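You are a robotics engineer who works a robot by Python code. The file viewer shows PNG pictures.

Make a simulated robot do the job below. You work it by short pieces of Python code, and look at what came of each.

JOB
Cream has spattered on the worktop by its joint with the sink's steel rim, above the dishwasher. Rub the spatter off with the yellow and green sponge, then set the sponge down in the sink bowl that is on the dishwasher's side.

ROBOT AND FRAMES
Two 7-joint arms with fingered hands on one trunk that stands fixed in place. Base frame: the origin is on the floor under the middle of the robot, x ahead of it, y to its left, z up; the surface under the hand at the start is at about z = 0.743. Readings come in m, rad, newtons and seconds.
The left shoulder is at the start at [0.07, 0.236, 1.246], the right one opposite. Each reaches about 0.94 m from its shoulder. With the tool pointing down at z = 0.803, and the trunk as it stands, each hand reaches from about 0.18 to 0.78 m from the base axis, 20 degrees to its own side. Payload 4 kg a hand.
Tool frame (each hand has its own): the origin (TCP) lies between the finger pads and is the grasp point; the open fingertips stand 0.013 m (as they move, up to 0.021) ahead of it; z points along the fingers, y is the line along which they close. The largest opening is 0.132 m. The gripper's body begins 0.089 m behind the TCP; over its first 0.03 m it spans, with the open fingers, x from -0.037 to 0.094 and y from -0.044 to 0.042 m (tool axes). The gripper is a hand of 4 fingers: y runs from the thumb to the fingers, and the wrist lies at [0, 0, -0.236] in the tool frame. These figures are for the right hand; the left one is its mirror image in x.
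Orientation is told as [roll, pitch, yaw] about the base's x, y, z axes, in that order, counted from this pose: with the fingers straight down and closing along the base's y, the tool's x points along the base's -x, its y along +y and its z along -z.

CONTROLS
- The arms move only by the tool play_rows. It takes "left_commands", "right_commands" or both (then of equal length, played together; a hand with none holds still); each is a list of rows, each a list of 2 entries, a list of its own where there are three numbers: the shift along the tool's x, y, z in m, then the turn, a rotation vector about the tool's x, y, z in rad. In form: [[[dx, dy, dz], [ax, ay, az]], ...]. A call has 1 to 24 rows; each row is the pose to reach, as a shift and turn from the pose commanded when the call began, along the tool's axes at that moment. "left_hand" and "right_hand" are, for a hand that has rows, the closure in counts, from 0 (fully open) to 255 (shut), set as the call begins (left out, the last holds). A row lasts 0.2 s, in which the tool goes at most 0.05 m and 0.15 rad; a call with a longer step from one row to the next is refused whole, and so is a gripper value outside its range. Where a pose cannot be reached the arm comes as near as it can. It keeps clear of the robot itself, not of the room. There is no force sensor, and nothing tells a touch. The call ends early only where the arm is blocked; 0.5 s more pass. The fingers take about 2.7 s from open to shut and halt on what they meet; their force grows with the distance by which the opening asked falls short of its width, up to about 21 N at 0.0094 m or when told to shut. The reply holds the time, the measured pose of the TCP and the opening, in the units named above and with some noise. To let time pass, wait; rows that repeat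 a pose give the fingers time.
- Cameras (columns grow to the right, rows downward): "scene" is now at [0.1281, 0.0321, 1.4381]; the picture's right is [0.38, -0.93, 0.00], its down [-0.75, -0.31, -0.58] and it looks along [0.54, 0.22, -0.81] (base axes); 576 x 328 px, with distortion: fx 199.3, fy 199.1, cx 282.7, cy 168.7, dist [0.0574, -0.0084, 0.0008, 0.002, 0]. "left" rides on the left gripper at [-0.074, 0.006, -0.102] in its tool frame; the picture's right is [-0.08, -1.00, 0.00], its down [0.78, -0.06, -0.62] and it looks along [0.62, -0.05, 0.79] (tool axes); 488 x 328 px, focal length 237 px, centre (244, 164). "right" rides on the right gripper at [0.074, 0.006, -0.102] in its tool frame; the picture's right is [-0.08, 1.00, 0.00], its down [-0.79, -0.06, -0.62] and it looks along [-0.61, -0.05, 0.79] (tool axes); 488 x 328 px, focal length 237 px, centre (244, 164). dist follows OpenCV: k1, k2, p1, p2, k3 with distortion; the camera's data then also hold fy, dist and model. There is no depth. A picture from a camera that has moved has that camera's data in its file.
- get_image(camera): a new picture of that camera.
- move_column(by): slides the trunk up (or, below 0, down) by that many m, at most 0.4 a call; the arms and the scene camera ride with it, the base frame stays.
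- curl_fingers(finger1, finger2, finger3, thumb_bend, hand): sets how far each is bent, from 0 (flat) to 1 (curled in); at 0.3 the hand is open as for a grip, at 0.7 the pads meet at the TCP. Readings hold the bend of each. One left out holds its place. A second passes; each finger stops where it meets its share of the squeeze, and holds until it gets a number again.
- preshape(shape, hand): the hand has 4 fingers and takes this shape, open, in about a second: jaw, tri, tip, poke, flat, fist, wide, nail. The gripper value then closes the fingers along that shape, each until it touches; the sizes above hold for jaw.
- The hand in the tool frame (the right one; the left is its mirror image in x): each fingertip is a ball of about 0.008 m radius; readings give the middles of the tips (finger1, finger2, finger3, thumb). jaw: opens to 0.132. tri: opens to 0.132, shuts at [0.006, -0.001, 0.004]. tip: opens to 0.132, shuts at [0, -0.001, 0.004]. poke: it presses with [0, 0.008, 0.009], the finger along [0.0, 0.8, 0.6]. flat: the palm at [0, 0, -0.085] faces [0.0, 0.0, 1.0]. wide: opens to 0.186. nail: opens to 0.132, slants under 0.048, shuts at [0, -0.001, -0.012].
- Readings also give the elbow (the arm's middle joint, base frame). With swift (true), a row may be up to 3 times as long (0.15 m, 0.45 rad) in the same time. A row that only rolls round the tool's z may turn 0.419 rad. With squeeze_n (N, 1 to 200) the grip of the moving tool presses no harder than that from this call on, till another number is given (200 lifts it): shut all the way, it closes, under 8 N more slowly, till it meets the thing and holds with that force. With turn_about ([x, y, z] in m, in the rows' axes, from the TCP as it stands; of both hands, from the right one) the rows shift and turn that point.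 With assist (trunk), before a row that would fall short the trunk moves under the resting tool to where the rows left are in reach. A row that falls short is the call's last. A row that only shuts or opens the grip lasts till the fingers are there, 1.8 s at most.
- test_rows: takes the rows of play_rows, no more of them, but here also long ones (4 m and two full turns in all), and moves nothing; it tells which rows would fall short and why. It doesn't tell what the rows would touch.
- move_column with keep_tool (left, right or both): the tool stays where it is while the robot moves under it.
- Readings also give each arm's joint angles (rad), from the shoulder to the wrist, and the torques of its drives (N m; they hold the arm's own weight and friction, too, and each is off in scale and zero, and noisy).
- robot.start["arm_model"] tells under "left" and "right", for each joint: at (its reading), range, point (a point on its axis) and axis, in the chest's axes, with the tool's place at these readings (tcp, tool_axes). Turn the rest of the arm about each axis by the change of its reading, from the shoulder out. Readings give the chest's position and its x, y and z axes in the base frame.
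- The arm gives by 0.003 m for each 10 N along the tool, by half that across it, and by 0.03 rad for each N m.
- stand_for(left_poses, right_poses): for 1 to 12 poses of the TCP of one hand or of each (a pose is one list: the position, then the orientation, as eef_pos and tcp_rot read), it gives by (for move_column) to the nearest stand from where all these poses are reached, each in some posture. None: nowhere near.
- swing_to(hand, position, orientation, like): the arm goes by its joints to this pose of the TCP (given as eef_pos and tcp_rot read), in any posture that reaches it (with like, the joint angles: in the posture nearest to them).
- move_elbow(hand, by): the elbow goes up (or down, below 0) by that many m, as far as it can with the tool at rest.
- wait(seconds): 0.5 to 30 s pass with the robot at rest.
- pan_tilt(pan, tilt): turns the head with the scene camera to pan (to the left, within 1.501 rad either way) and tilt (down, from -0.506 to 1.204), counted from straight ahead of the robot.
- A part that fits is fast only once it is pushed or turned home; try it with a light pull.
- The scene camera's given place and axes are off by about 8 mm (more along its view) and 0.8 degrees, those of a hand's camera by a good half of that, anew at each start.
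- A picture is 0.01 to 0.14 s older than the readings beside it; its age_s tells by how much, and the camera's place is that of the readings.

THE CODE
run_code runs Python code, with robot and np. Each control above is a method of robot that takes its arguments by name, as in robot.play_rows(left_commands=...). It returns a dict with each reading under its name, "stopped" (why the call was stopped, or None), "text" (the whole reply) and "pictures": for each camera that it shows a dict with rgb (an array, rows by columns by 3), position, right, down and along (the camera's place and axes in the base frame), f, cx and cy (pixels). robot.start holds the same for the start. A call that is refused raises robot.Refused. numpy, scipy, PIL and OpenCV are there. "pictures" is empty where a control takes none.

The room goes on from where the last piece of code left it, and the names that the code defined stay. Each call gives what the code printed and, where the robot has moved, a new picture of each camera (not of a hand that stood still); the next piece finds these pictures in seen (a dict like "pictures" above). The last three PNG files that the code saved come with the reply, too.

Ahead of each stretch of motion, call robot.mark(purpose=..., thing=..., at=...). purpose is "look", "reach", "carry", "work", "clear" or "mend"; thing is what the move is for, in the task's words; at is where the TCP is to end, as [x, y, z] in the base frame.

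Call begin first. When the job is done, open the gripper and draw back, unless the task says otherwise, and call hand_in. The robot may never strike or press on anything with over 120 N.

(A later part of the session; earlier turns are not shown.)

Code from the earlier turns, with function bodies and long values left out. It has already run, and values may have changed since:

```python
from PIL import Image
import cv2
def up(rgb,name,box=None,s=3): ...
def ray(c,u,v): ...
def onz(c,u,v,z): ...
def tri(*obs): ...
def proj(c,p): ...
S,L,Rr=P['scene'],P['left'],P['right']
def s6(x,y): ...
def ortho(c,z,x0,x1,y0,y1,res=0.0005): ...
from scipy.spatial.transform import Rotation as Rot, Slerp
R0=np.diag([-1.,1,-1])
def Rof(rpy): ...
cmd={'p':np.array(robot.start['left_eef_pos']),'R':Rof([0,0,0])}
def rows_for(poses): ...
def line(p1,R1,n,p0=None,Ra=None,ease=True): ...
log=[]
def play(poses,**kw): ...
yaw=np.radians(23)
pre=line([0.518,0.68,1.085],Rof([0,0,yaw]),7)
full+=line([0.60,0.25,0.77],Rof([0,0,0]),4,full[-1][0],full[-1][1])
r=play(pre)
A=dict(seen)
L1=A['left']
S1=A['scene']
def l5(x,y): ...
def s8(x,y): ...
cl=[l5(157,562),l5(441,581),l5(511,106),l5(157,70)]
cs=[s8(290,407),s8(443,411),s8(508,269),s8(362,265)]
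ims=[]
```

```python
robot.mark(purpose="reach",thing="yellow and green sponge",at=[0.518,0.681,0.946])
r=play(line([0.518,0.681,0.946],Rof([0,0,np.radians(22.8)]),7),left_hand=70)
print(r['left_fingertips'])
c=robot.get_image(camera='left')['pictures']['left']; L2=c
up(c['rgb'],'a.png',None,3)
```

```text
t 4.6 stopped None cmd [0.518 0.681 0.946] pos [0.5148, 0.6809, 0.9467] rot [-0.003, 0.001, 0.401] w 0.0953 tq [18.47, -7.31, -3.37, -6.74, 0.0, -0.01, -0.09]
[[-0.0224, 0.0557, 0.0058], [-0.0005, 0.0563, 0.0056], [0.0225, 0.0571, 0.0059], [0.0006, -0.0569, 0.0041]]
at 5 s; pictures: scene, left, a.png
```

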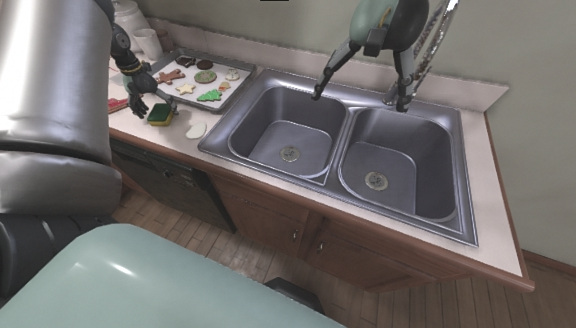

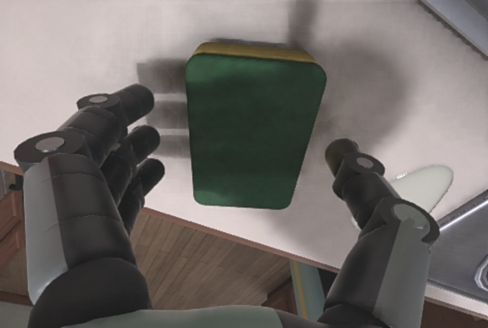

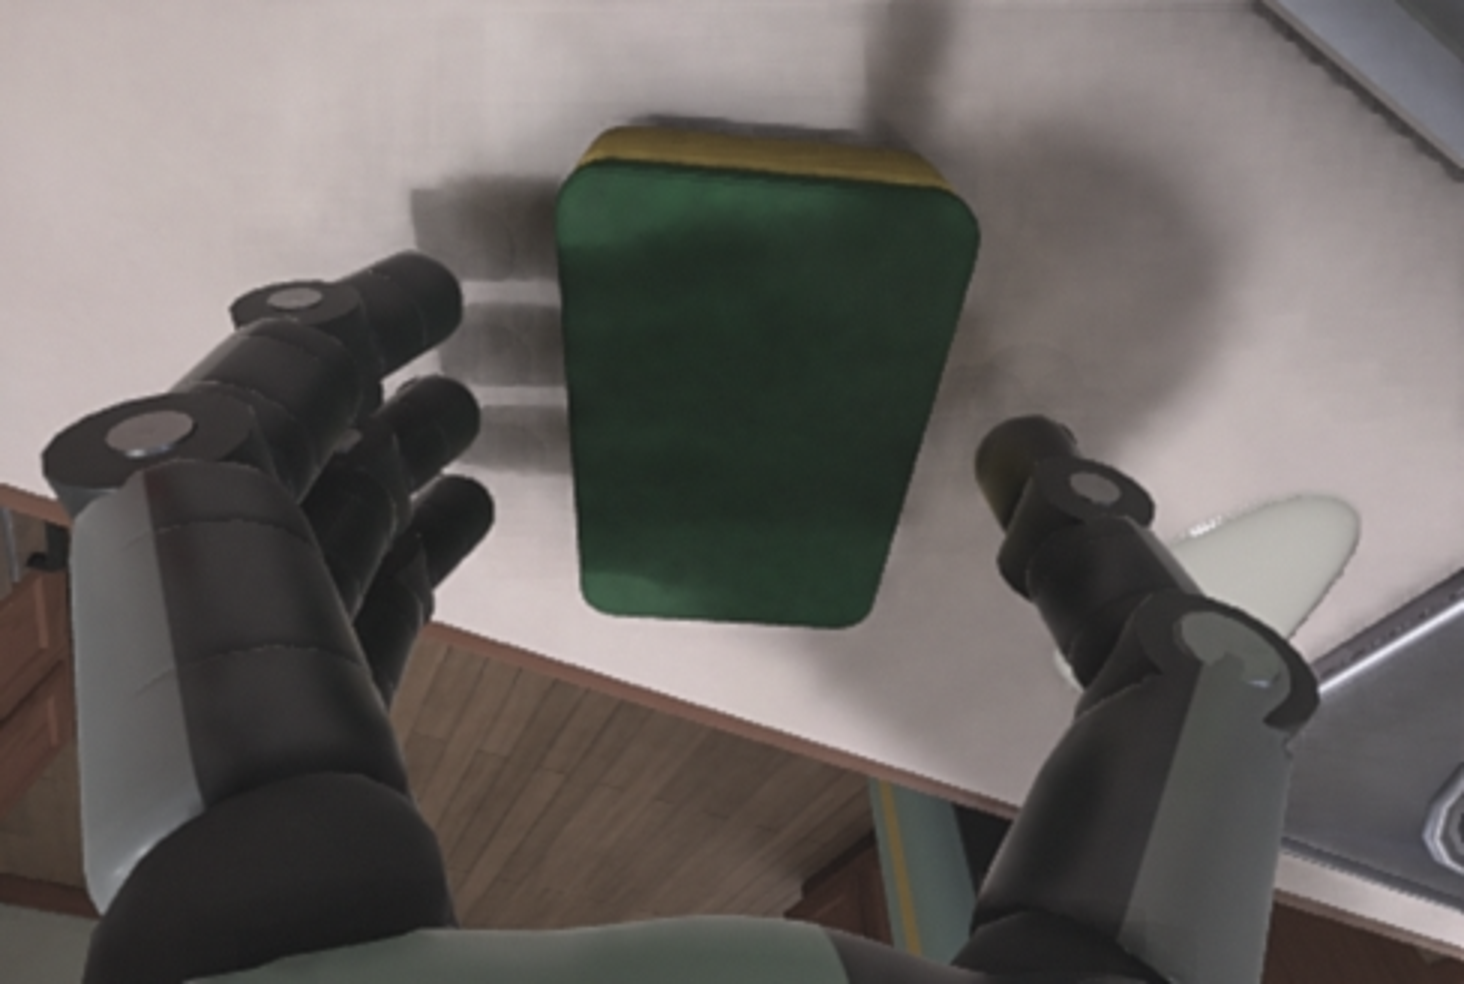

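```python
def l3(x,y): return (x/3-.5,y/3-.5)
c2=[l3(582,612),l3(868,630),l3(990,193),l3(553,157)]
T=[]
for a,b in zip(cl,c2):
    t=tri((L1,*a),(L2,*b)); print(t); T.append(t[0])
T=np.array(T); print(T.mean(0),[round(np.linalg.norm(T[i]-T[(i+1)%4]),4) for i in range(4)])
print('cream far tip',tri((L1,*l5(935,477)),(L2,*l3(1345,505))))
ims=[]
for z in (0.908,0.912,0.916,0.92):
    a=ortho(L2,z,0.49,0.63,0.46,0.64,0.0005); b=ortho(L1,z,0.49,0.63,0.46,0.64,0.0005)
    ims.append(np.hstack([a,b,((a.astype(int)+b)//2).astype(np.uint8)]))
Image.fromarray(np.vstack(ims)).save('a.png')
# bottom edge of the far end face
for z in (0.912,0.916,0.92): print(z,onz(L2,*l3(630,127),z),onz(L2,*l3(890,150),z))
up(seen['scene']['rgb'],'c.png',(110,70,250,170),8)
```

```text
(array([0.4588, 0.6898, 0.9367]), [0.0004, 0.0004])
(array([0.4861, 0.6303, 0.9398]), [0.0006, 0.0006])
(array([0.5734, 0.6674, 0.9388]), [0.001, 0.001])
(array([0.5467, 0.7272, 0.9294]), [0.0002, 0.0002])
[0.51625  0.678675 0.936175] [np.float64(0.0655), np.float64(0.0949), np.float64(0.0662), np.float64(0.0958)]
cream far tip (array([0.5539, 0.5299, 0.9124]), [0.0007, 0.0007])
0.912 [0.55207157 0.71849334 0.912     ] [0.56972917 0.67621676 0.912     ]
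0.916 [0.55299096 0.71837615 0.916     ] [0.57013037 0.67734026 0.916     ]
0.92 [0.55391036 0.71825896 0.92      ] [0.57053157 0.67846376 0.92      ]
at 5 s; pictures: a.png, c.png
```

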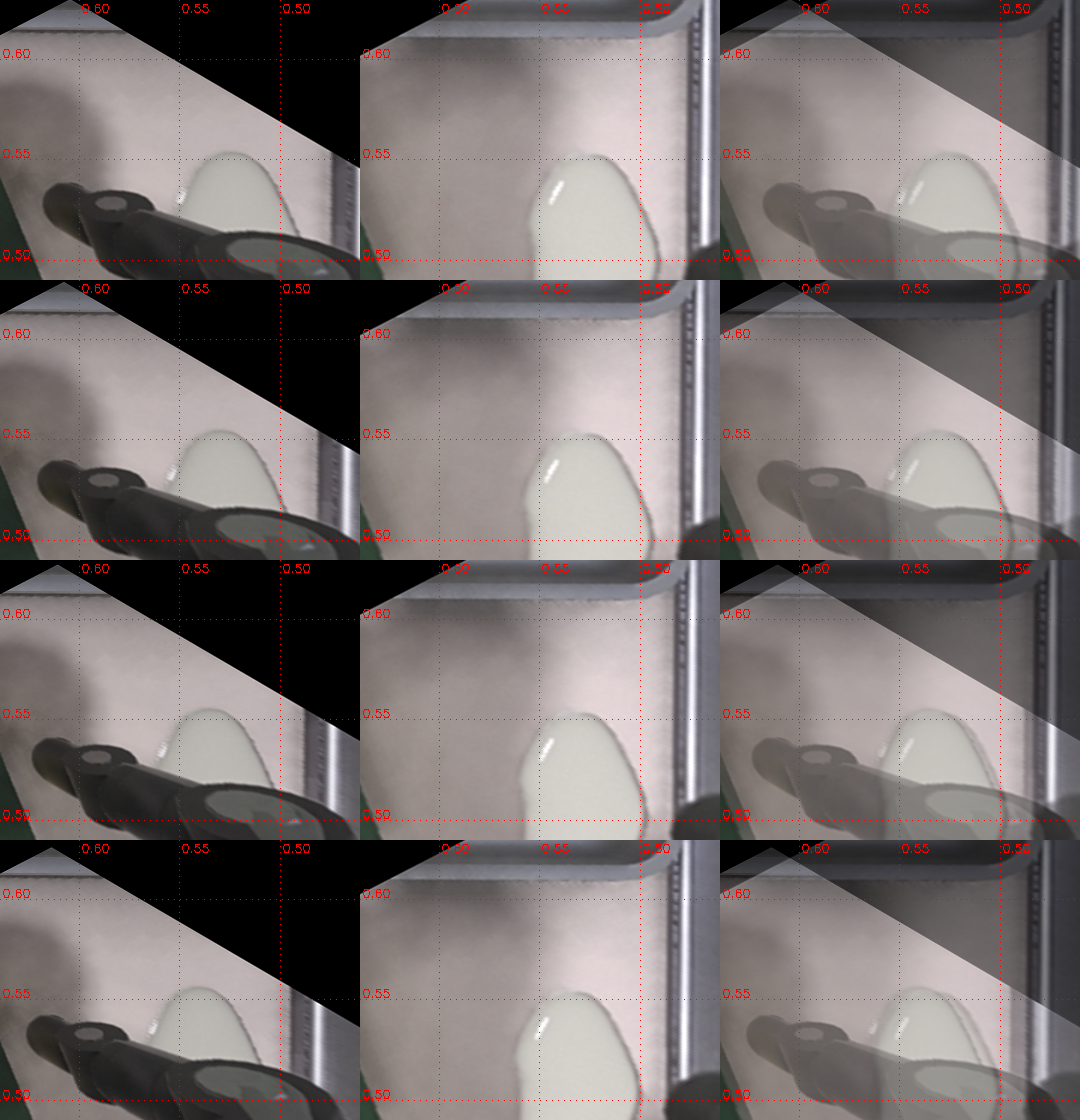

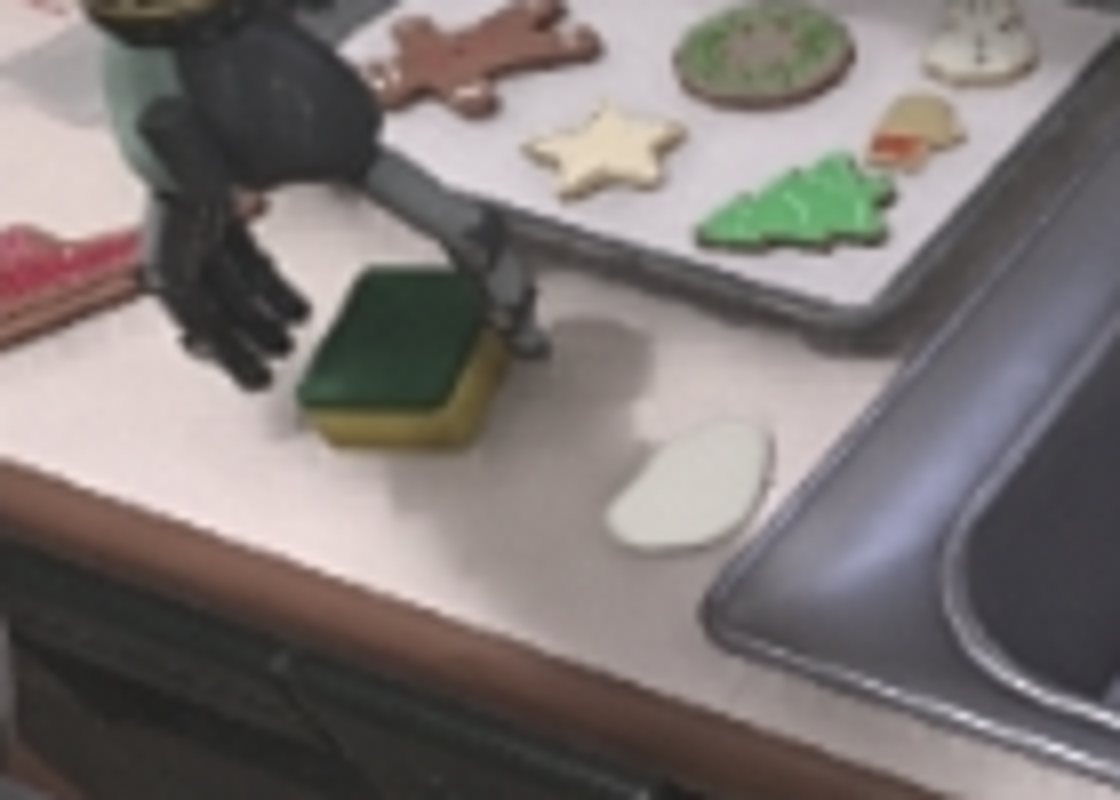

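```python
def tips_world(r):
    R=Rof(r['left_tcp_rot']); return np.array(r['left_eef_pos'])+np.array(r['left_fingertips'])@R.T
def overlay(c,pts,name,s=4,box=(0,40,488,240),rad=0.008):
    im=np.array(Image.fromarray((255*(c['rgb']/255.)**0.55).astype(np.uint8)).crop(box).resize(((box[2]-box[0])*s,(box[3]-box[1])*s),Image.BICUBIC))
    for p in pts:
        u,v=proj(c,p); d=np.linalg.norm(p-c['position'])
        # outline of the ball
        a=(p-c['position'])/d; e1=np.cross(a,[0,0,1.]); e1/=np.linalg.norm(e1); e2=np.cross(a,e1)
        for t in np.linspace(0,2*np.pi,40):
            uu,vv=proj(c,p+rad*(np.cos(t)*e1+np.sin(t)*e2))
            cv2.circle(im,(int((uu-box[0]+.5)*s),int((vv-box[1]+.5)*s)),1,(255,0,0),-1)
    Image.fromarray(im).save(name)
overlay(L2,tips_world(r),'a.png',4,(60,40,420,220))
overlay(seen['scene'],tips_world(r),'b.png',10,(110,70,220,150))
```

```text
at 5 s; pictures: a.png, b.png
```

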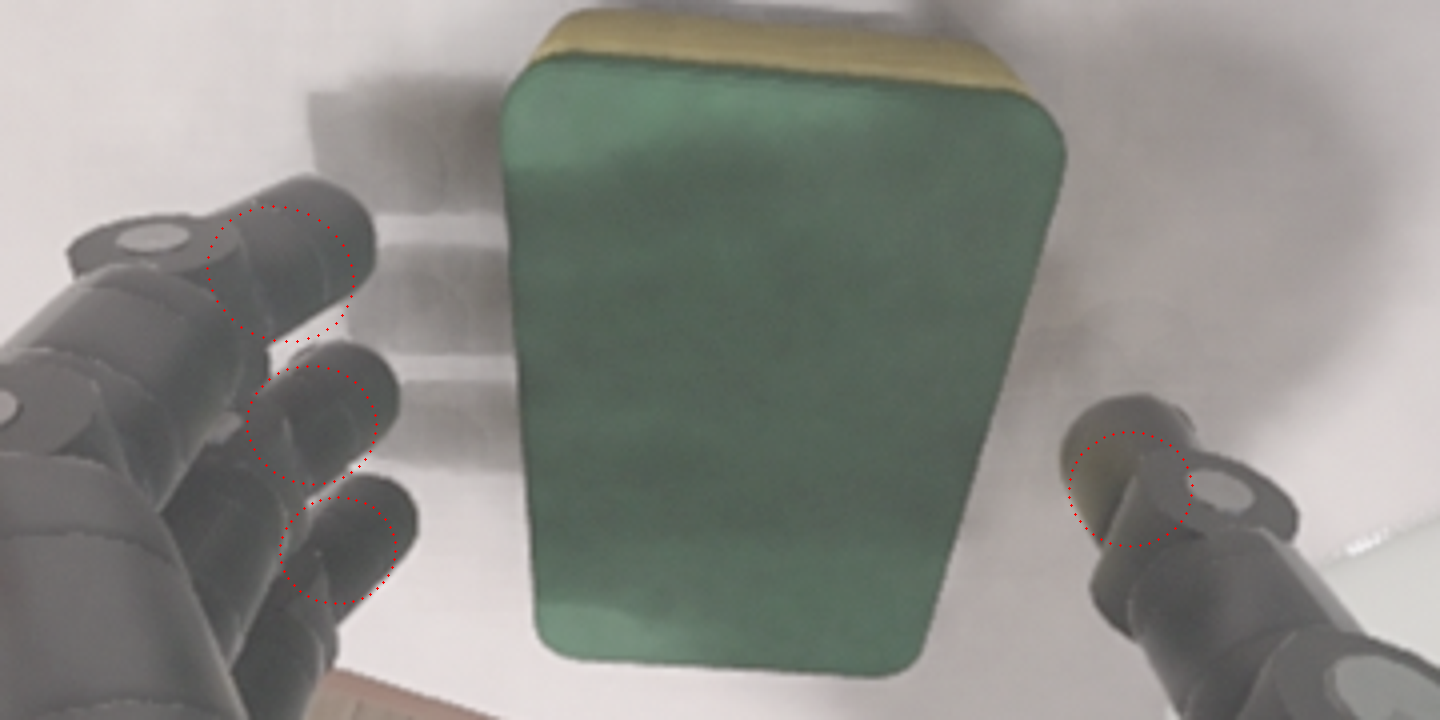

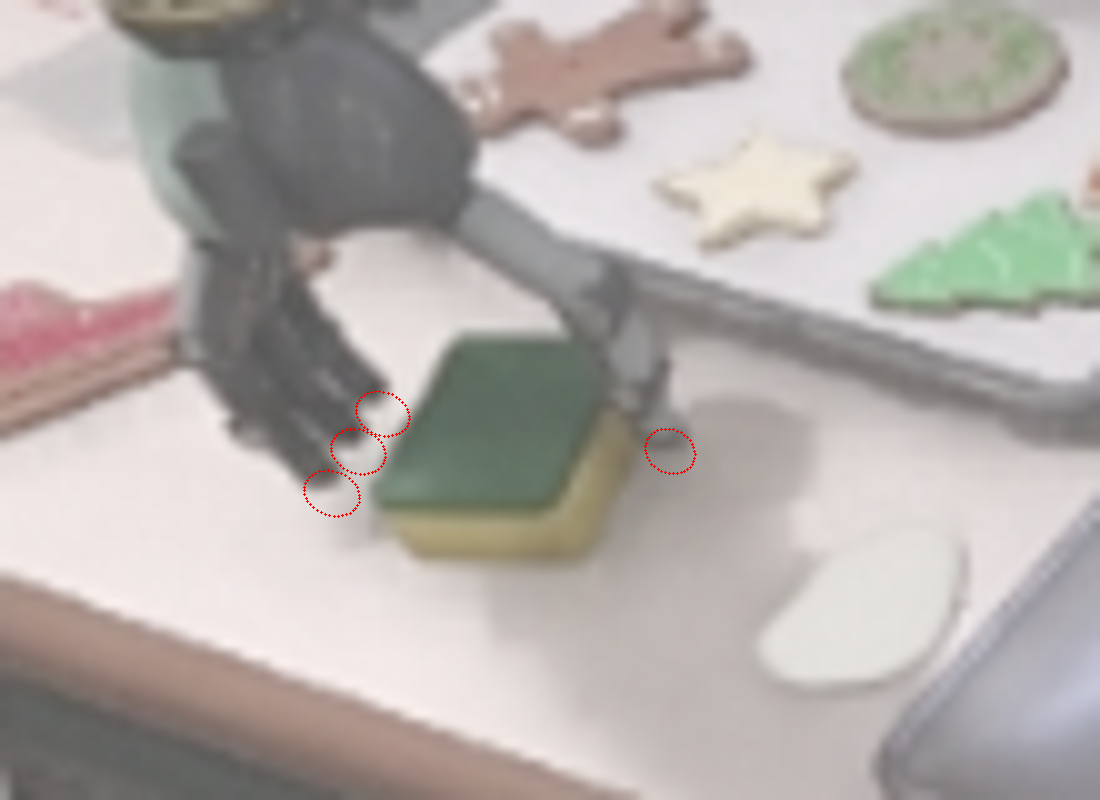

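```python
robot.mark(purpose="reach",thing="yellow and green sponge",at=[0.517,0.681,0.936])
g=(np.array([0.5175,0.681,0.936]),cmd['R'])
r=play([g]*6,left_hand=255)
print(r['left_fingertips'],r['left_bend'])
L3=robot.get_image(camera='left')['pictures']['left']
overlay(L3,tips_world(r),'a.png',4,(60,20,420,240))
up(robot.get_image(camera='scene')['pictures']['scene']['rgb'],'c.png',(110,70,250,170),8)
```

```text
t 6.3 stopped None cmd [0.5175 0.681  0.936 ] pos [0.5167, 0.6808, 0.9377] rot [-0.003, 0.001, 0.401] w 0.0639 tq [17.85, -6.53, -3.37, -7.25, 0.05, 0.07, -0.04]
[[-0.0234, 0.0373, 0.0046], [-0.0007, 0.0369, 0.0047], [0.0233, 0.0366, 0.005], [0.0001, -0.0438, 0.0043]] [0.52, 0.52, 0.52, 0.49]
at 7 s; pictures: scene, left, a.png, c.png
```

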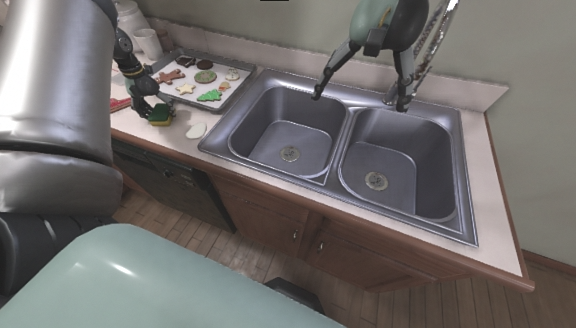

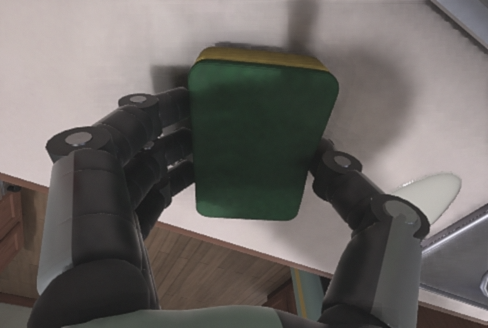

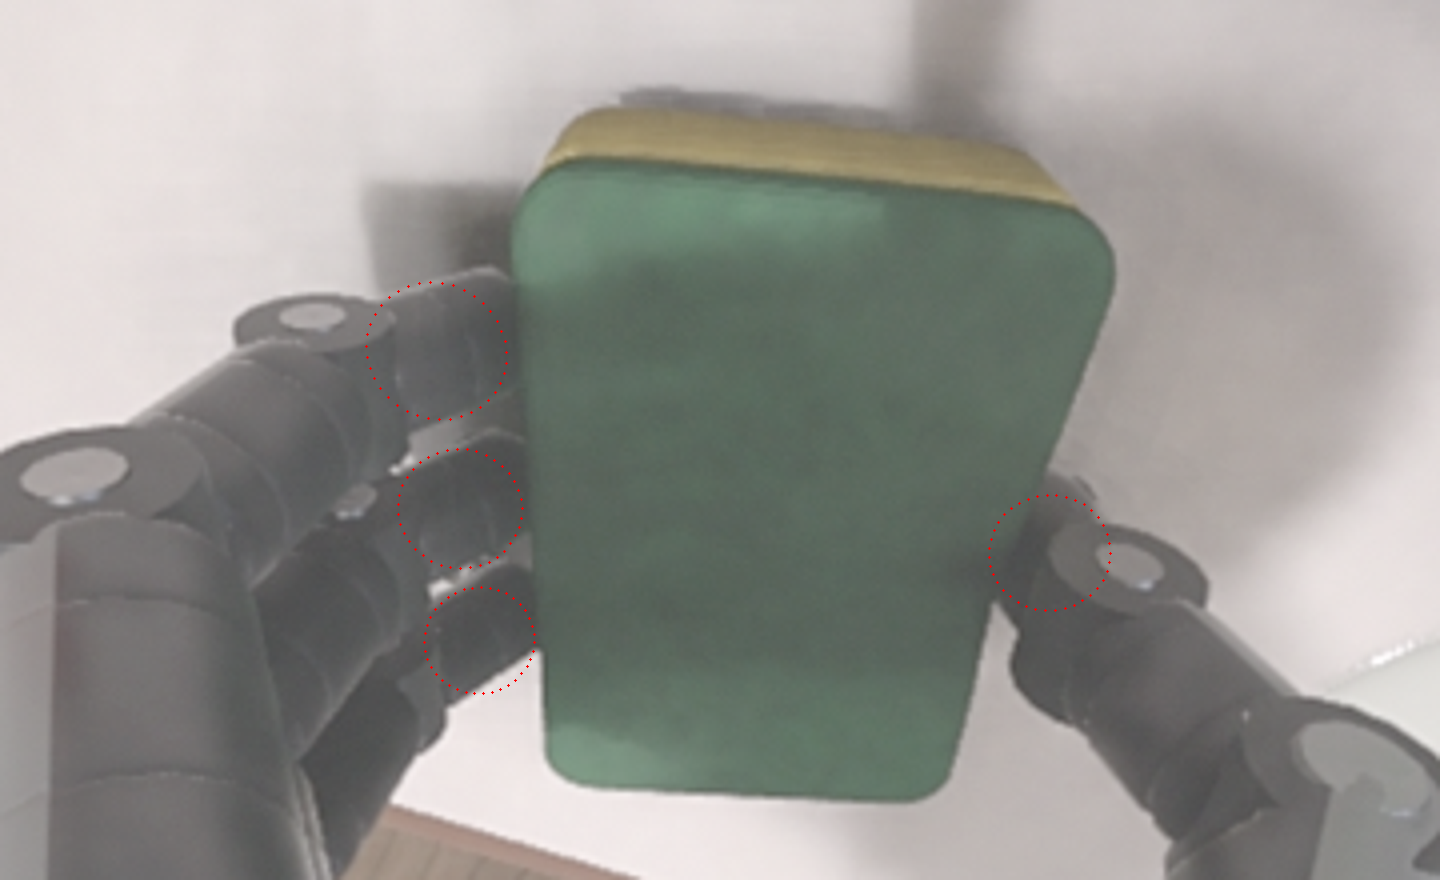

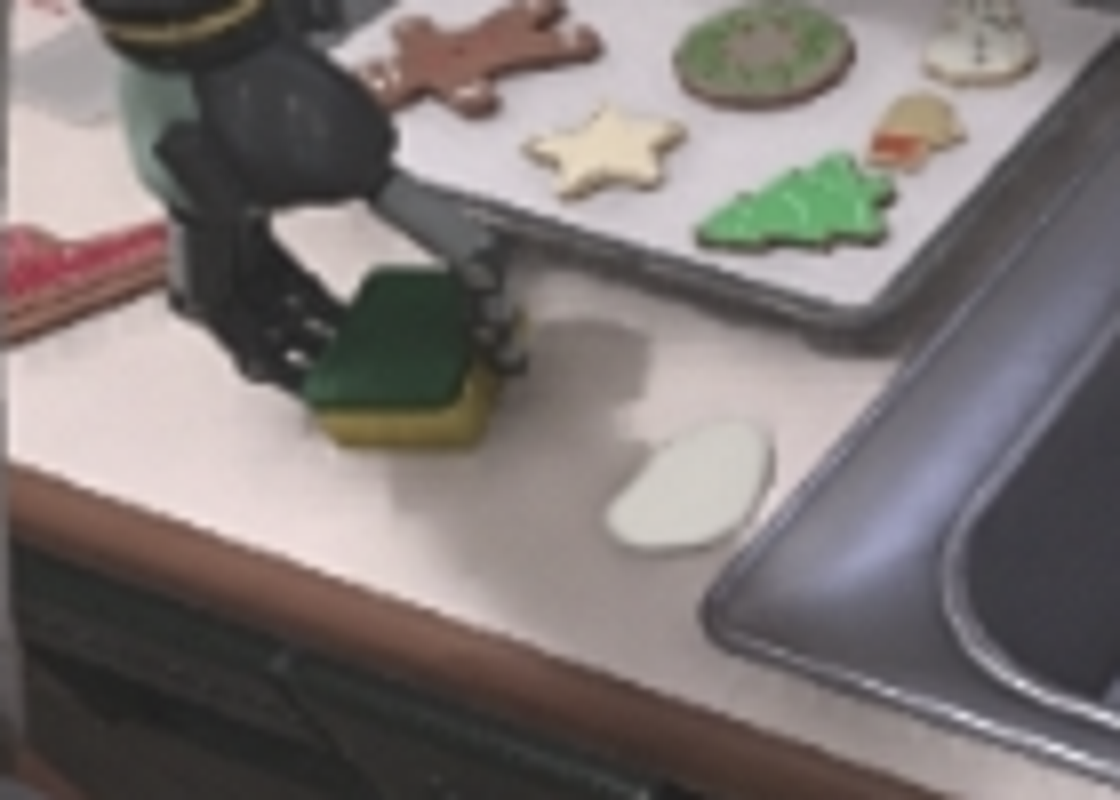

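```python
from scipy.interpolate import CubicSpline, PchipInterpolator
def path(way,n):
    # way: list of (t, xyz, yaw); smooth interpolation
    t=np.array([w[0] for w in way],float); X=np.array([list(w[1])+[w[2]] for w in way])
    f=PchipInterpolator(t,X)
    return [(f(s)[:3],Rof([0,0,f(s)[3]])) for s in np.linspace(t[0],t[-1],n+1)[1:]]
y0=np.radians(22.8)
ps=path([(0,cmd['p'],y0),(1.5,[0.517,0.676,0.96],y0*.97),(4,[0.514,0.61,0.975],y0*.5),(6.5,[0.510,0.538,0.965],0.02),(8,[0.509,0.529,0.950],0)],8)
robot.mark(purpose="carry",thing="yellow and green sponge to the cream spatter",at=[0.509,0.529,0.950])
r=play(ps)
print(r['left_fingertips'],r['left_joint angles'])
L4=robot.get_image(camera='left')['pictures']['left']
overlay(L4,tips_world(r),'a.png',3,(0,0,488,260))
up(robot.get_image(camera='scene')['pictures']['scene']['rgb'],'c.png',(130,80,270,180),8)
```

```text
t 8.8 stopped None cmd [0.509 0.529 0.95 ] pos [0.5076, 0.5281, 0.9502] rot [-0.003, 0.008, 0.003] w 0.0364 tq [20.54, -3.95, -6.38, -4.84, 0.08, 0.05, -0.04]
[[-0.0227, 0.008, 0.0065], [-0.0004, 0.0082, 0.0068], [0.0227, 0.0074, 0.007], [0.0003, -0.0544, 0.003]] [1.977, 0.044, 2.061, 1.539, 1.073, 0.424, -1.587]
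at 10 s; pictures: scene, left, a.png, c.png
```

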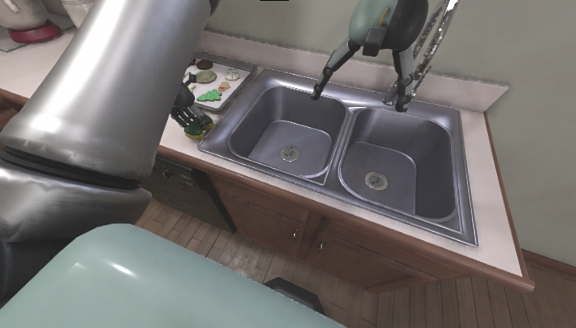

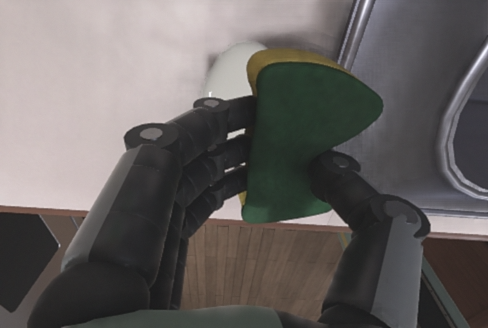

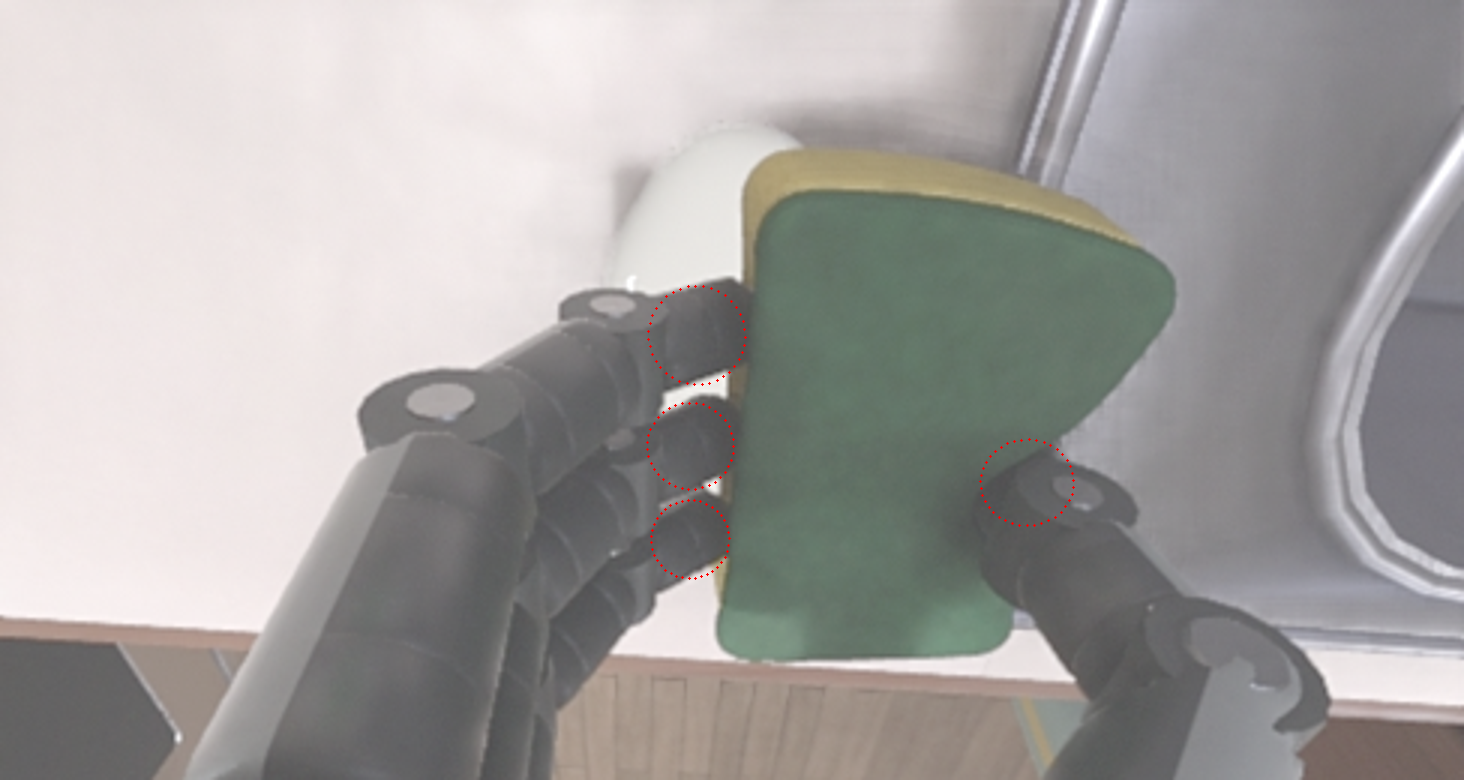

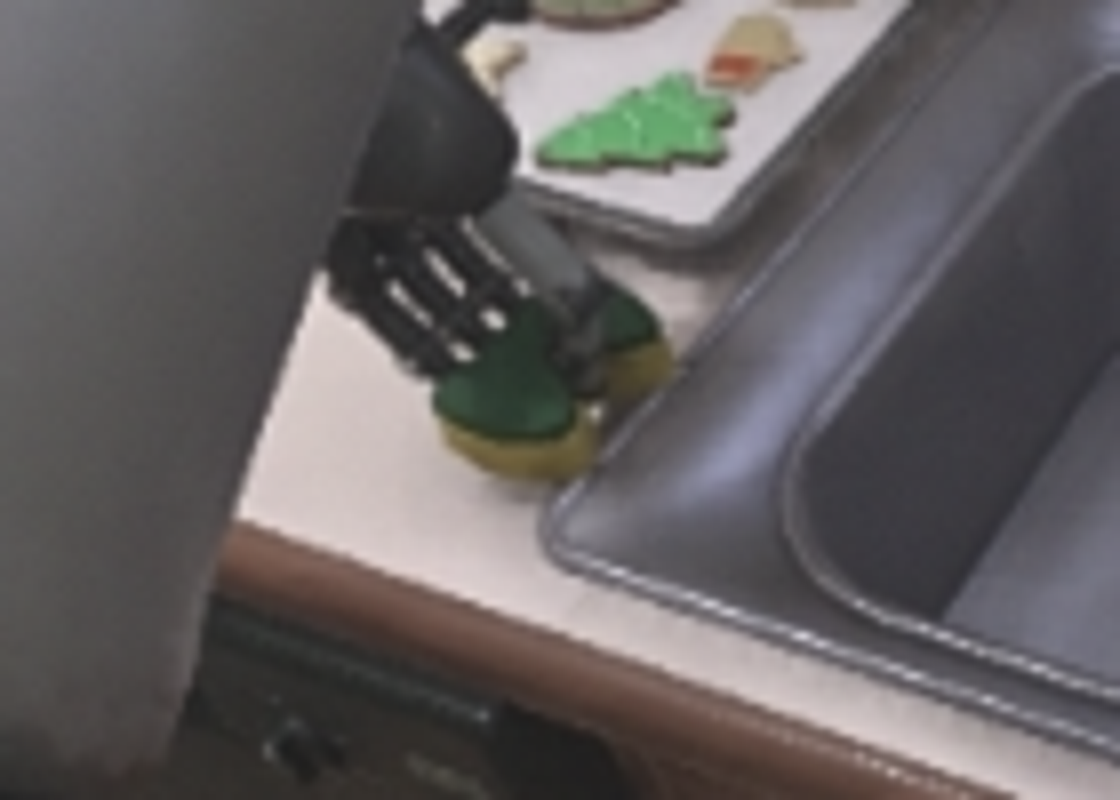

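```python
q=robot.get_image(camera='scene'); S4=q['pictures']['scene']
print(q['text'])
def s8b(x,y): return (130+x/8-.5+0.8,80+y/8-.5+2.5)
Rt=Rof(r['left_tcp_rot']); pt=np.array(r['left_eef_pos'])
for nm,a,b in [('near-left top',(722,648),(434,398)),('near-right top',(1003,643),(570,432)),('far-right top',(1170,285),(660,330))]:
    t=tri((L4,a[0]/3-.5-2,a[1]/3-.5+4),(S4,*s8b(*b))); print(nm,t,(t[0]-pt).round(4))
for z in (0.95,0.955,0.96):
    print(z,[ (onz(L4,a[0]/3-.5-2,a[1]/3-.5+4,z)-pt).round(3)[:2] for a in [(717,660),(1010,650),(1185,262),(762,195),(985,500),(738,440)]])
ims=[robot.get_image(camera='scene')['pictures']['scene']['rgb'].astype(float) for i in range(4)]
m=np.mean(ims,0); up((255*(m/255)**0.7).astype(np.uint8),'c.png',(165,100,235,160),14)
up(robot.get_image(camera='left')['pictures']['left']['rgb'],'a.png',(150,20,420,240),4)
```

```text
taken
near-left top (array([0.464 , 0.5286, 0.9573]), [0.0, 0.0]) [-0.0436  0.0005  0.0071]
near-right top (array([0.4697, 0.4682, 0.9554]), [0.0019, 0.0019]) [-0.0379 -0.0599  0.0052]
far-right top (array([0.5438, 0.4694, 0.9517]), [0.0029, 0.0029]) [ 0.0362 -0.0587  0.0015]
0.95 [array([-0.057,  0.001]), array([-0.048, -0.065]), array([ 0.041, -0.062]), array([0.046, 0.001]), array([-0.006, -0.046]), array([0.004, 0.001])]
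0.955 [array([-0.051,  0.001]), array([-0.042, -0.061]), array([ 0.043, -0.059]), array([0.047, 0.001]), array([-0.002, -0.044]), array([0.008, 0.001])]
0.96 [array([-0.044,  0.001]), array([-0.036, -0.058]), array([ 0.045, -0.056]), array([0.049, 0.001]), array([ 0.002, -0.041]), array([0.011, 0.001])]
at 10 s; pictures: c.png, a.png
```

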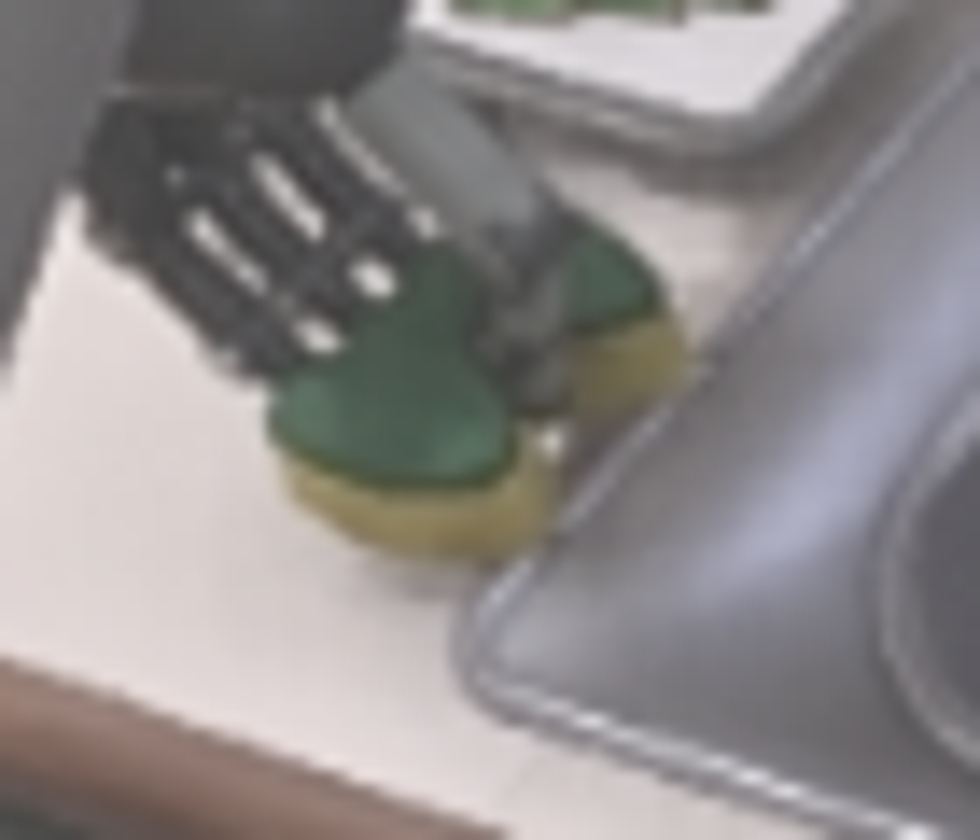

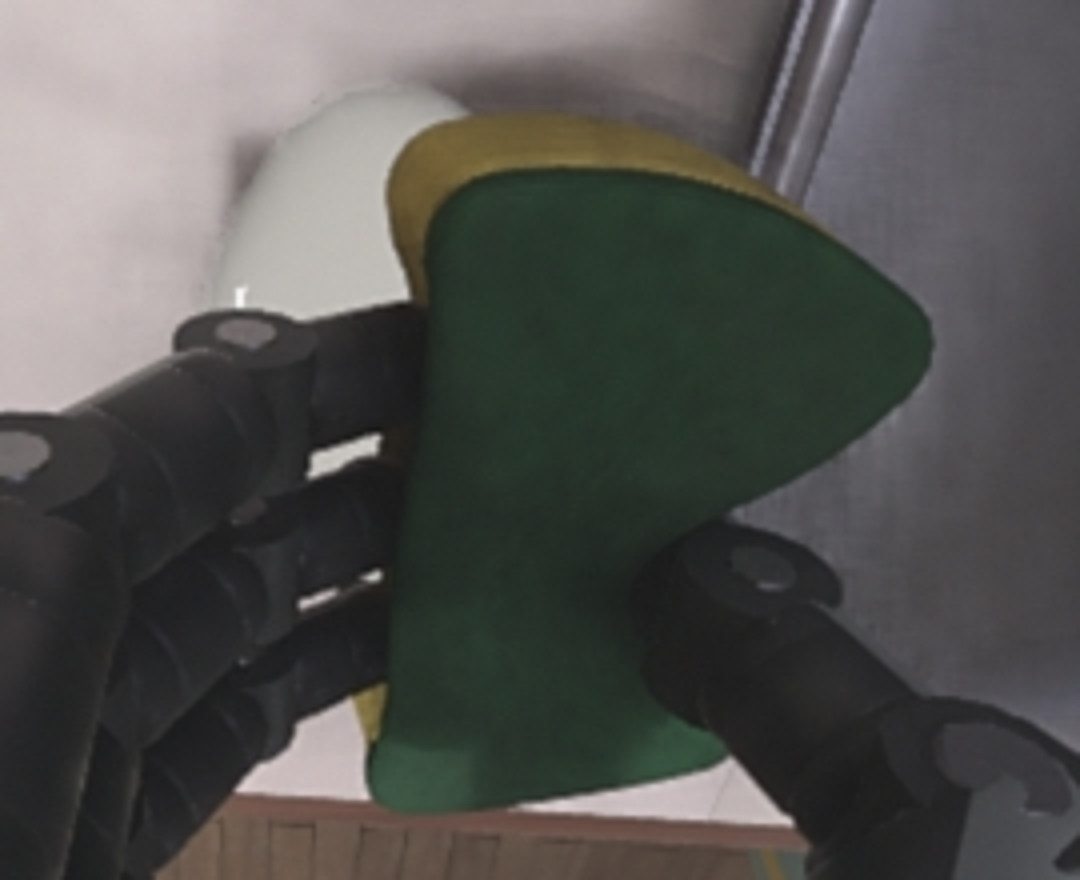

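```python
robot.mark(purpose="carry",thing="yellow and green sponge onto the cream spatter",at=[0.510,0.530,0.945])
r=play(line([0.510,0.530,0.945],Rof([0,0,0]),6),left_hand=166)
print(r['left_fingertips'],r['left_bend'])
def views(r,box=(165,100,235,160)):
    c=robot.get_image(camera='left')['pictures']['left']
    overlay(c,tips_world(r),'a.png',3,(0,0,488,260))
    ims=[robot.get_image(camera='scene')['pictures']['scene']['rgb'].astype(float) for i in range(3)]
    m=np.mean(ims,0); up((255*(m/255)**0.8).astype(np.uint8),'c.png',box,12)
    return c
L5=views(r)
```

```text
t 12.2 stopped None cmd [0.51  0.53  0.945] pos [0.5102, 0.5283, 0.9459] rot [0.001, -0.001, 0.002] w 0.0444 tq [19.81, -4.04, -6.42, -5.0, -0.01, 0.05, 0.01]
[[-0.0229, 0.0276, 0.0042], [0.0001, 0.0273, 0.0059], [0.023, 0.0273, 0.0047], [-0.0003, -0.0348, 0.0035]] [0.58, 0.58, 0.58, 0.55]
at 12 s; pictures: scene, left, a.png, c.png
```

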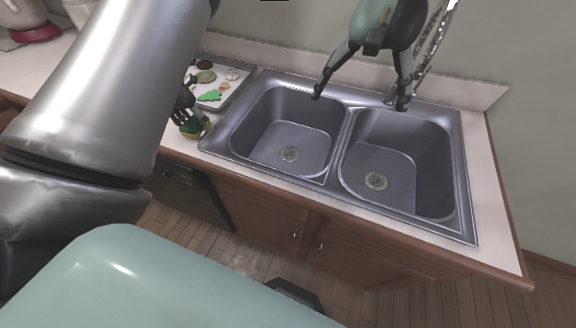

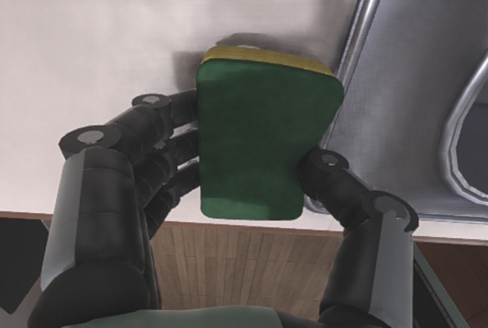

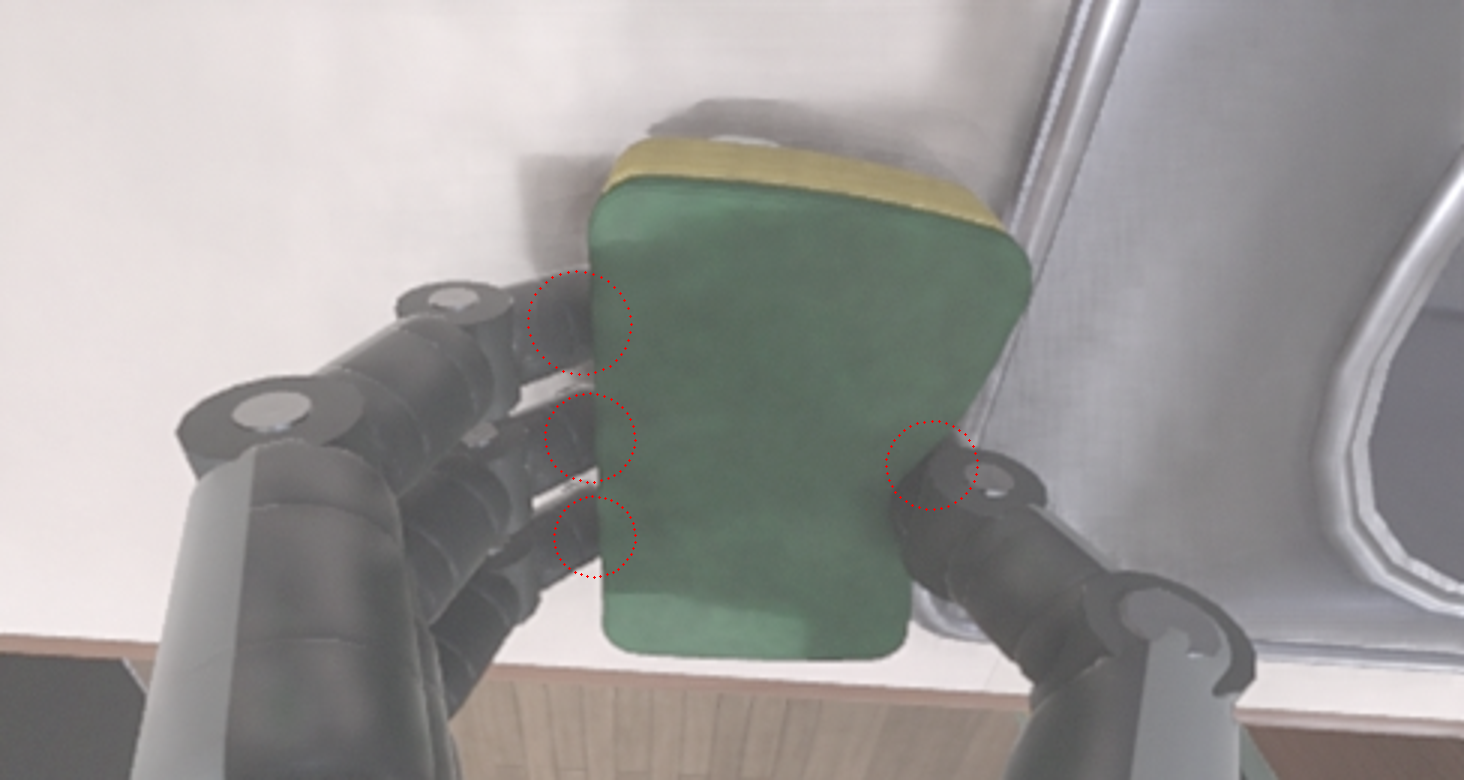

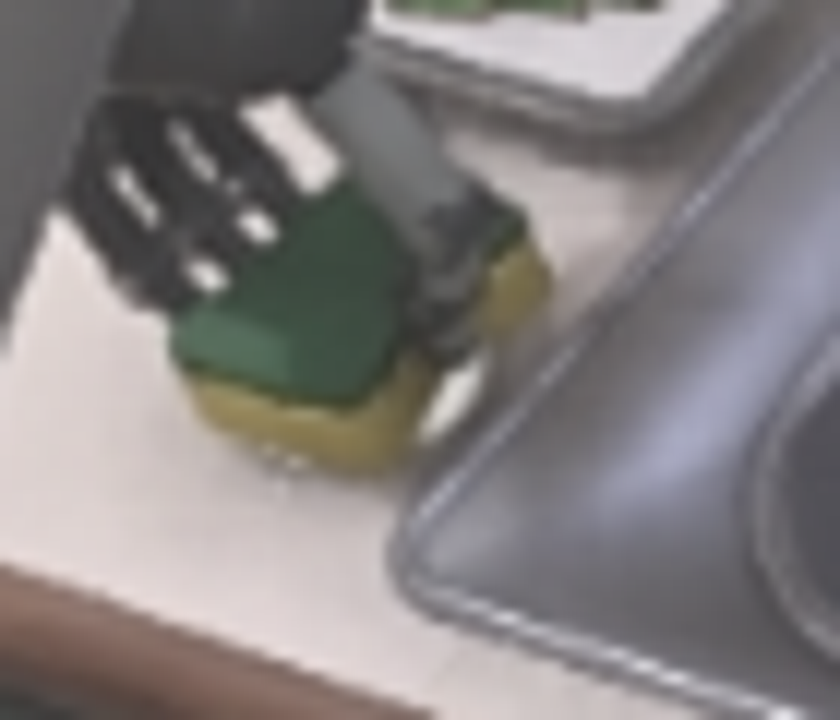

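```python
Rz0=Rof([0,0,0])
def P3(l): return [(np.array(p,float),Rz0) for p in l]
z=0.932
pts=[(0.511,0.529,0.939),(0.513,0.528,0.934),(0.522,0.528,z)]
xc,am=0.510,0.034
for k in range(1,19):
    ph=np.radians(25+k*42.5)
    pts.append((xc+am*np.sin(ph),0.528,z))
print(np.round(pts,3)[:,0])
robot.mark(purpose="work",thing="rub the cream spatter off with the sponge",at=list(pts[-1]))
r=play(P3(pts))
print(r['left_fingertips'],r['left_joint angles'])
L6=views(r)
```

```text
[0.511 0.513 0.522 0.541 0.542 0.526 0.501 0.481 0.477 0.489 0.513 0.535
 0.544 0.535 0.513 0.489 0.477 0.481 0.501 0.526 0.542]
t 16.9 stopped None cmd [0.5419 0.528  0.932 ] pos [0.54, 0.5256, 0.9326] rot [0.002, 0.003, 0.004] w 0.0447 tq [19.67, -4.46, -5.32, -4.85, -0.16, -0.46, -0.11]
[[-0.0229, 0.0276, 0.0042], [0.0001, 0.0273, 0.0059], [0.0238, 0.0291, 0.0062], [0.0007, -0.0358, 0.0038]] [1.941, 0.079, 2.121, 1.407, 1.049, 0.454, -1.503]
at 17 s; pictures: scene, left, a.png, c.png
```

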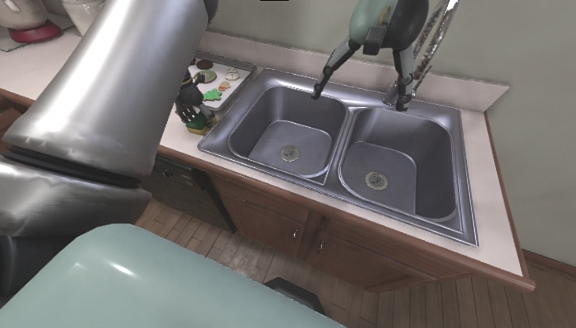

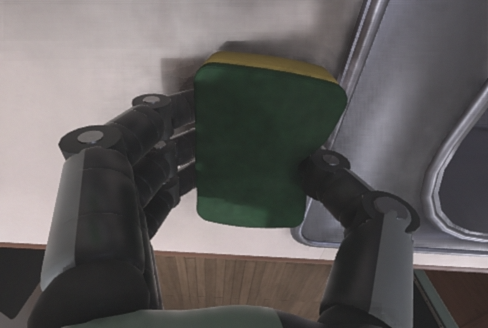

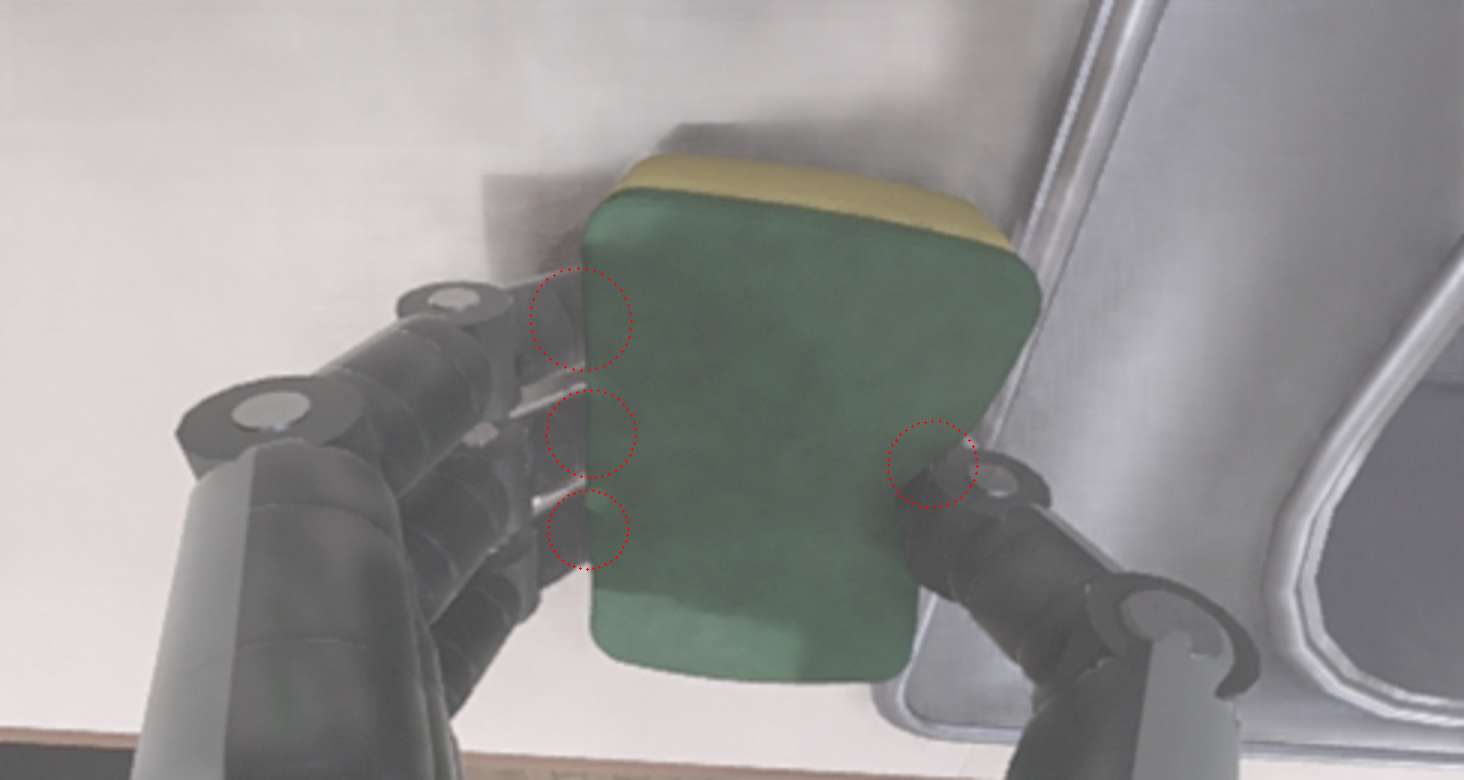

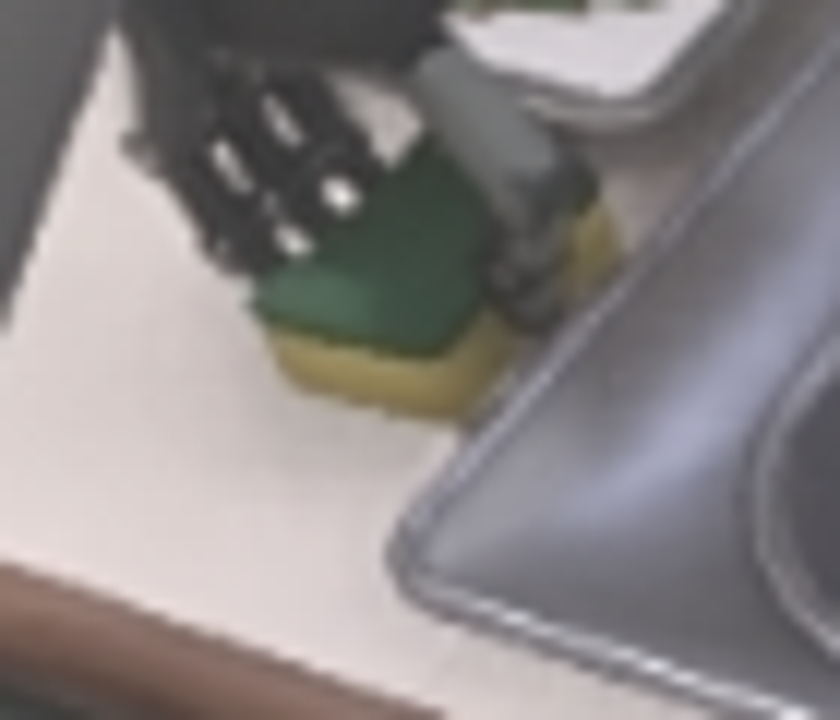

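```python
z=0.932
pts=[(0.541,0.537,z),(0.527,0.543,z),(0.505,0.544,z),(0.486,0.544,z),(0.480,0.543,z),(0.490,0.542,z),(0.512,0.541,z),(0.532,0.539,z),(0.543,0.533,z),
     (0.538,0.526,z),(0.518,0.524,z),(0.495,0.524,z),(0.479,0.524,z),(0.480,0.524,z),(0.498,0.524,z),(0.522,0.524,z),(0.539,0.524,z),(0.536,0.525,z),(0.516,0.526,z),(0.492,0.527,z),(0.476,0.528,z)]
robot.mark(purpose="work",thing="rub the cream spatter off with the sponge",at=list(pts[-1]))
r=play(P3(pts))
print(r['left_fingertips'],r['left_joint angles'])
L7=views(r)
```

```text
t 21.6 stopped None cmd [0.476 0.528 0.932] pos [0.4753, 0.5274, 0.9324] rot [0.003, 0.0, 0.002] w 0.0447 tq [17.1, -2.66, -6.3, -3.35, -0.12, 0.37, -0.02]
[[-0.0229, 0.0283, 0.0061], [0.0001, 0.0273, 0.0059], [0.0238, 0.0291, 0.0062], [0.0007, -0.0358, 0.0038]] [1.955, 0.017, 2.032, 1.665, 1.068, 0.333, -1.679]
at 22 s; pictures: scene, left, a.png, c.png
```

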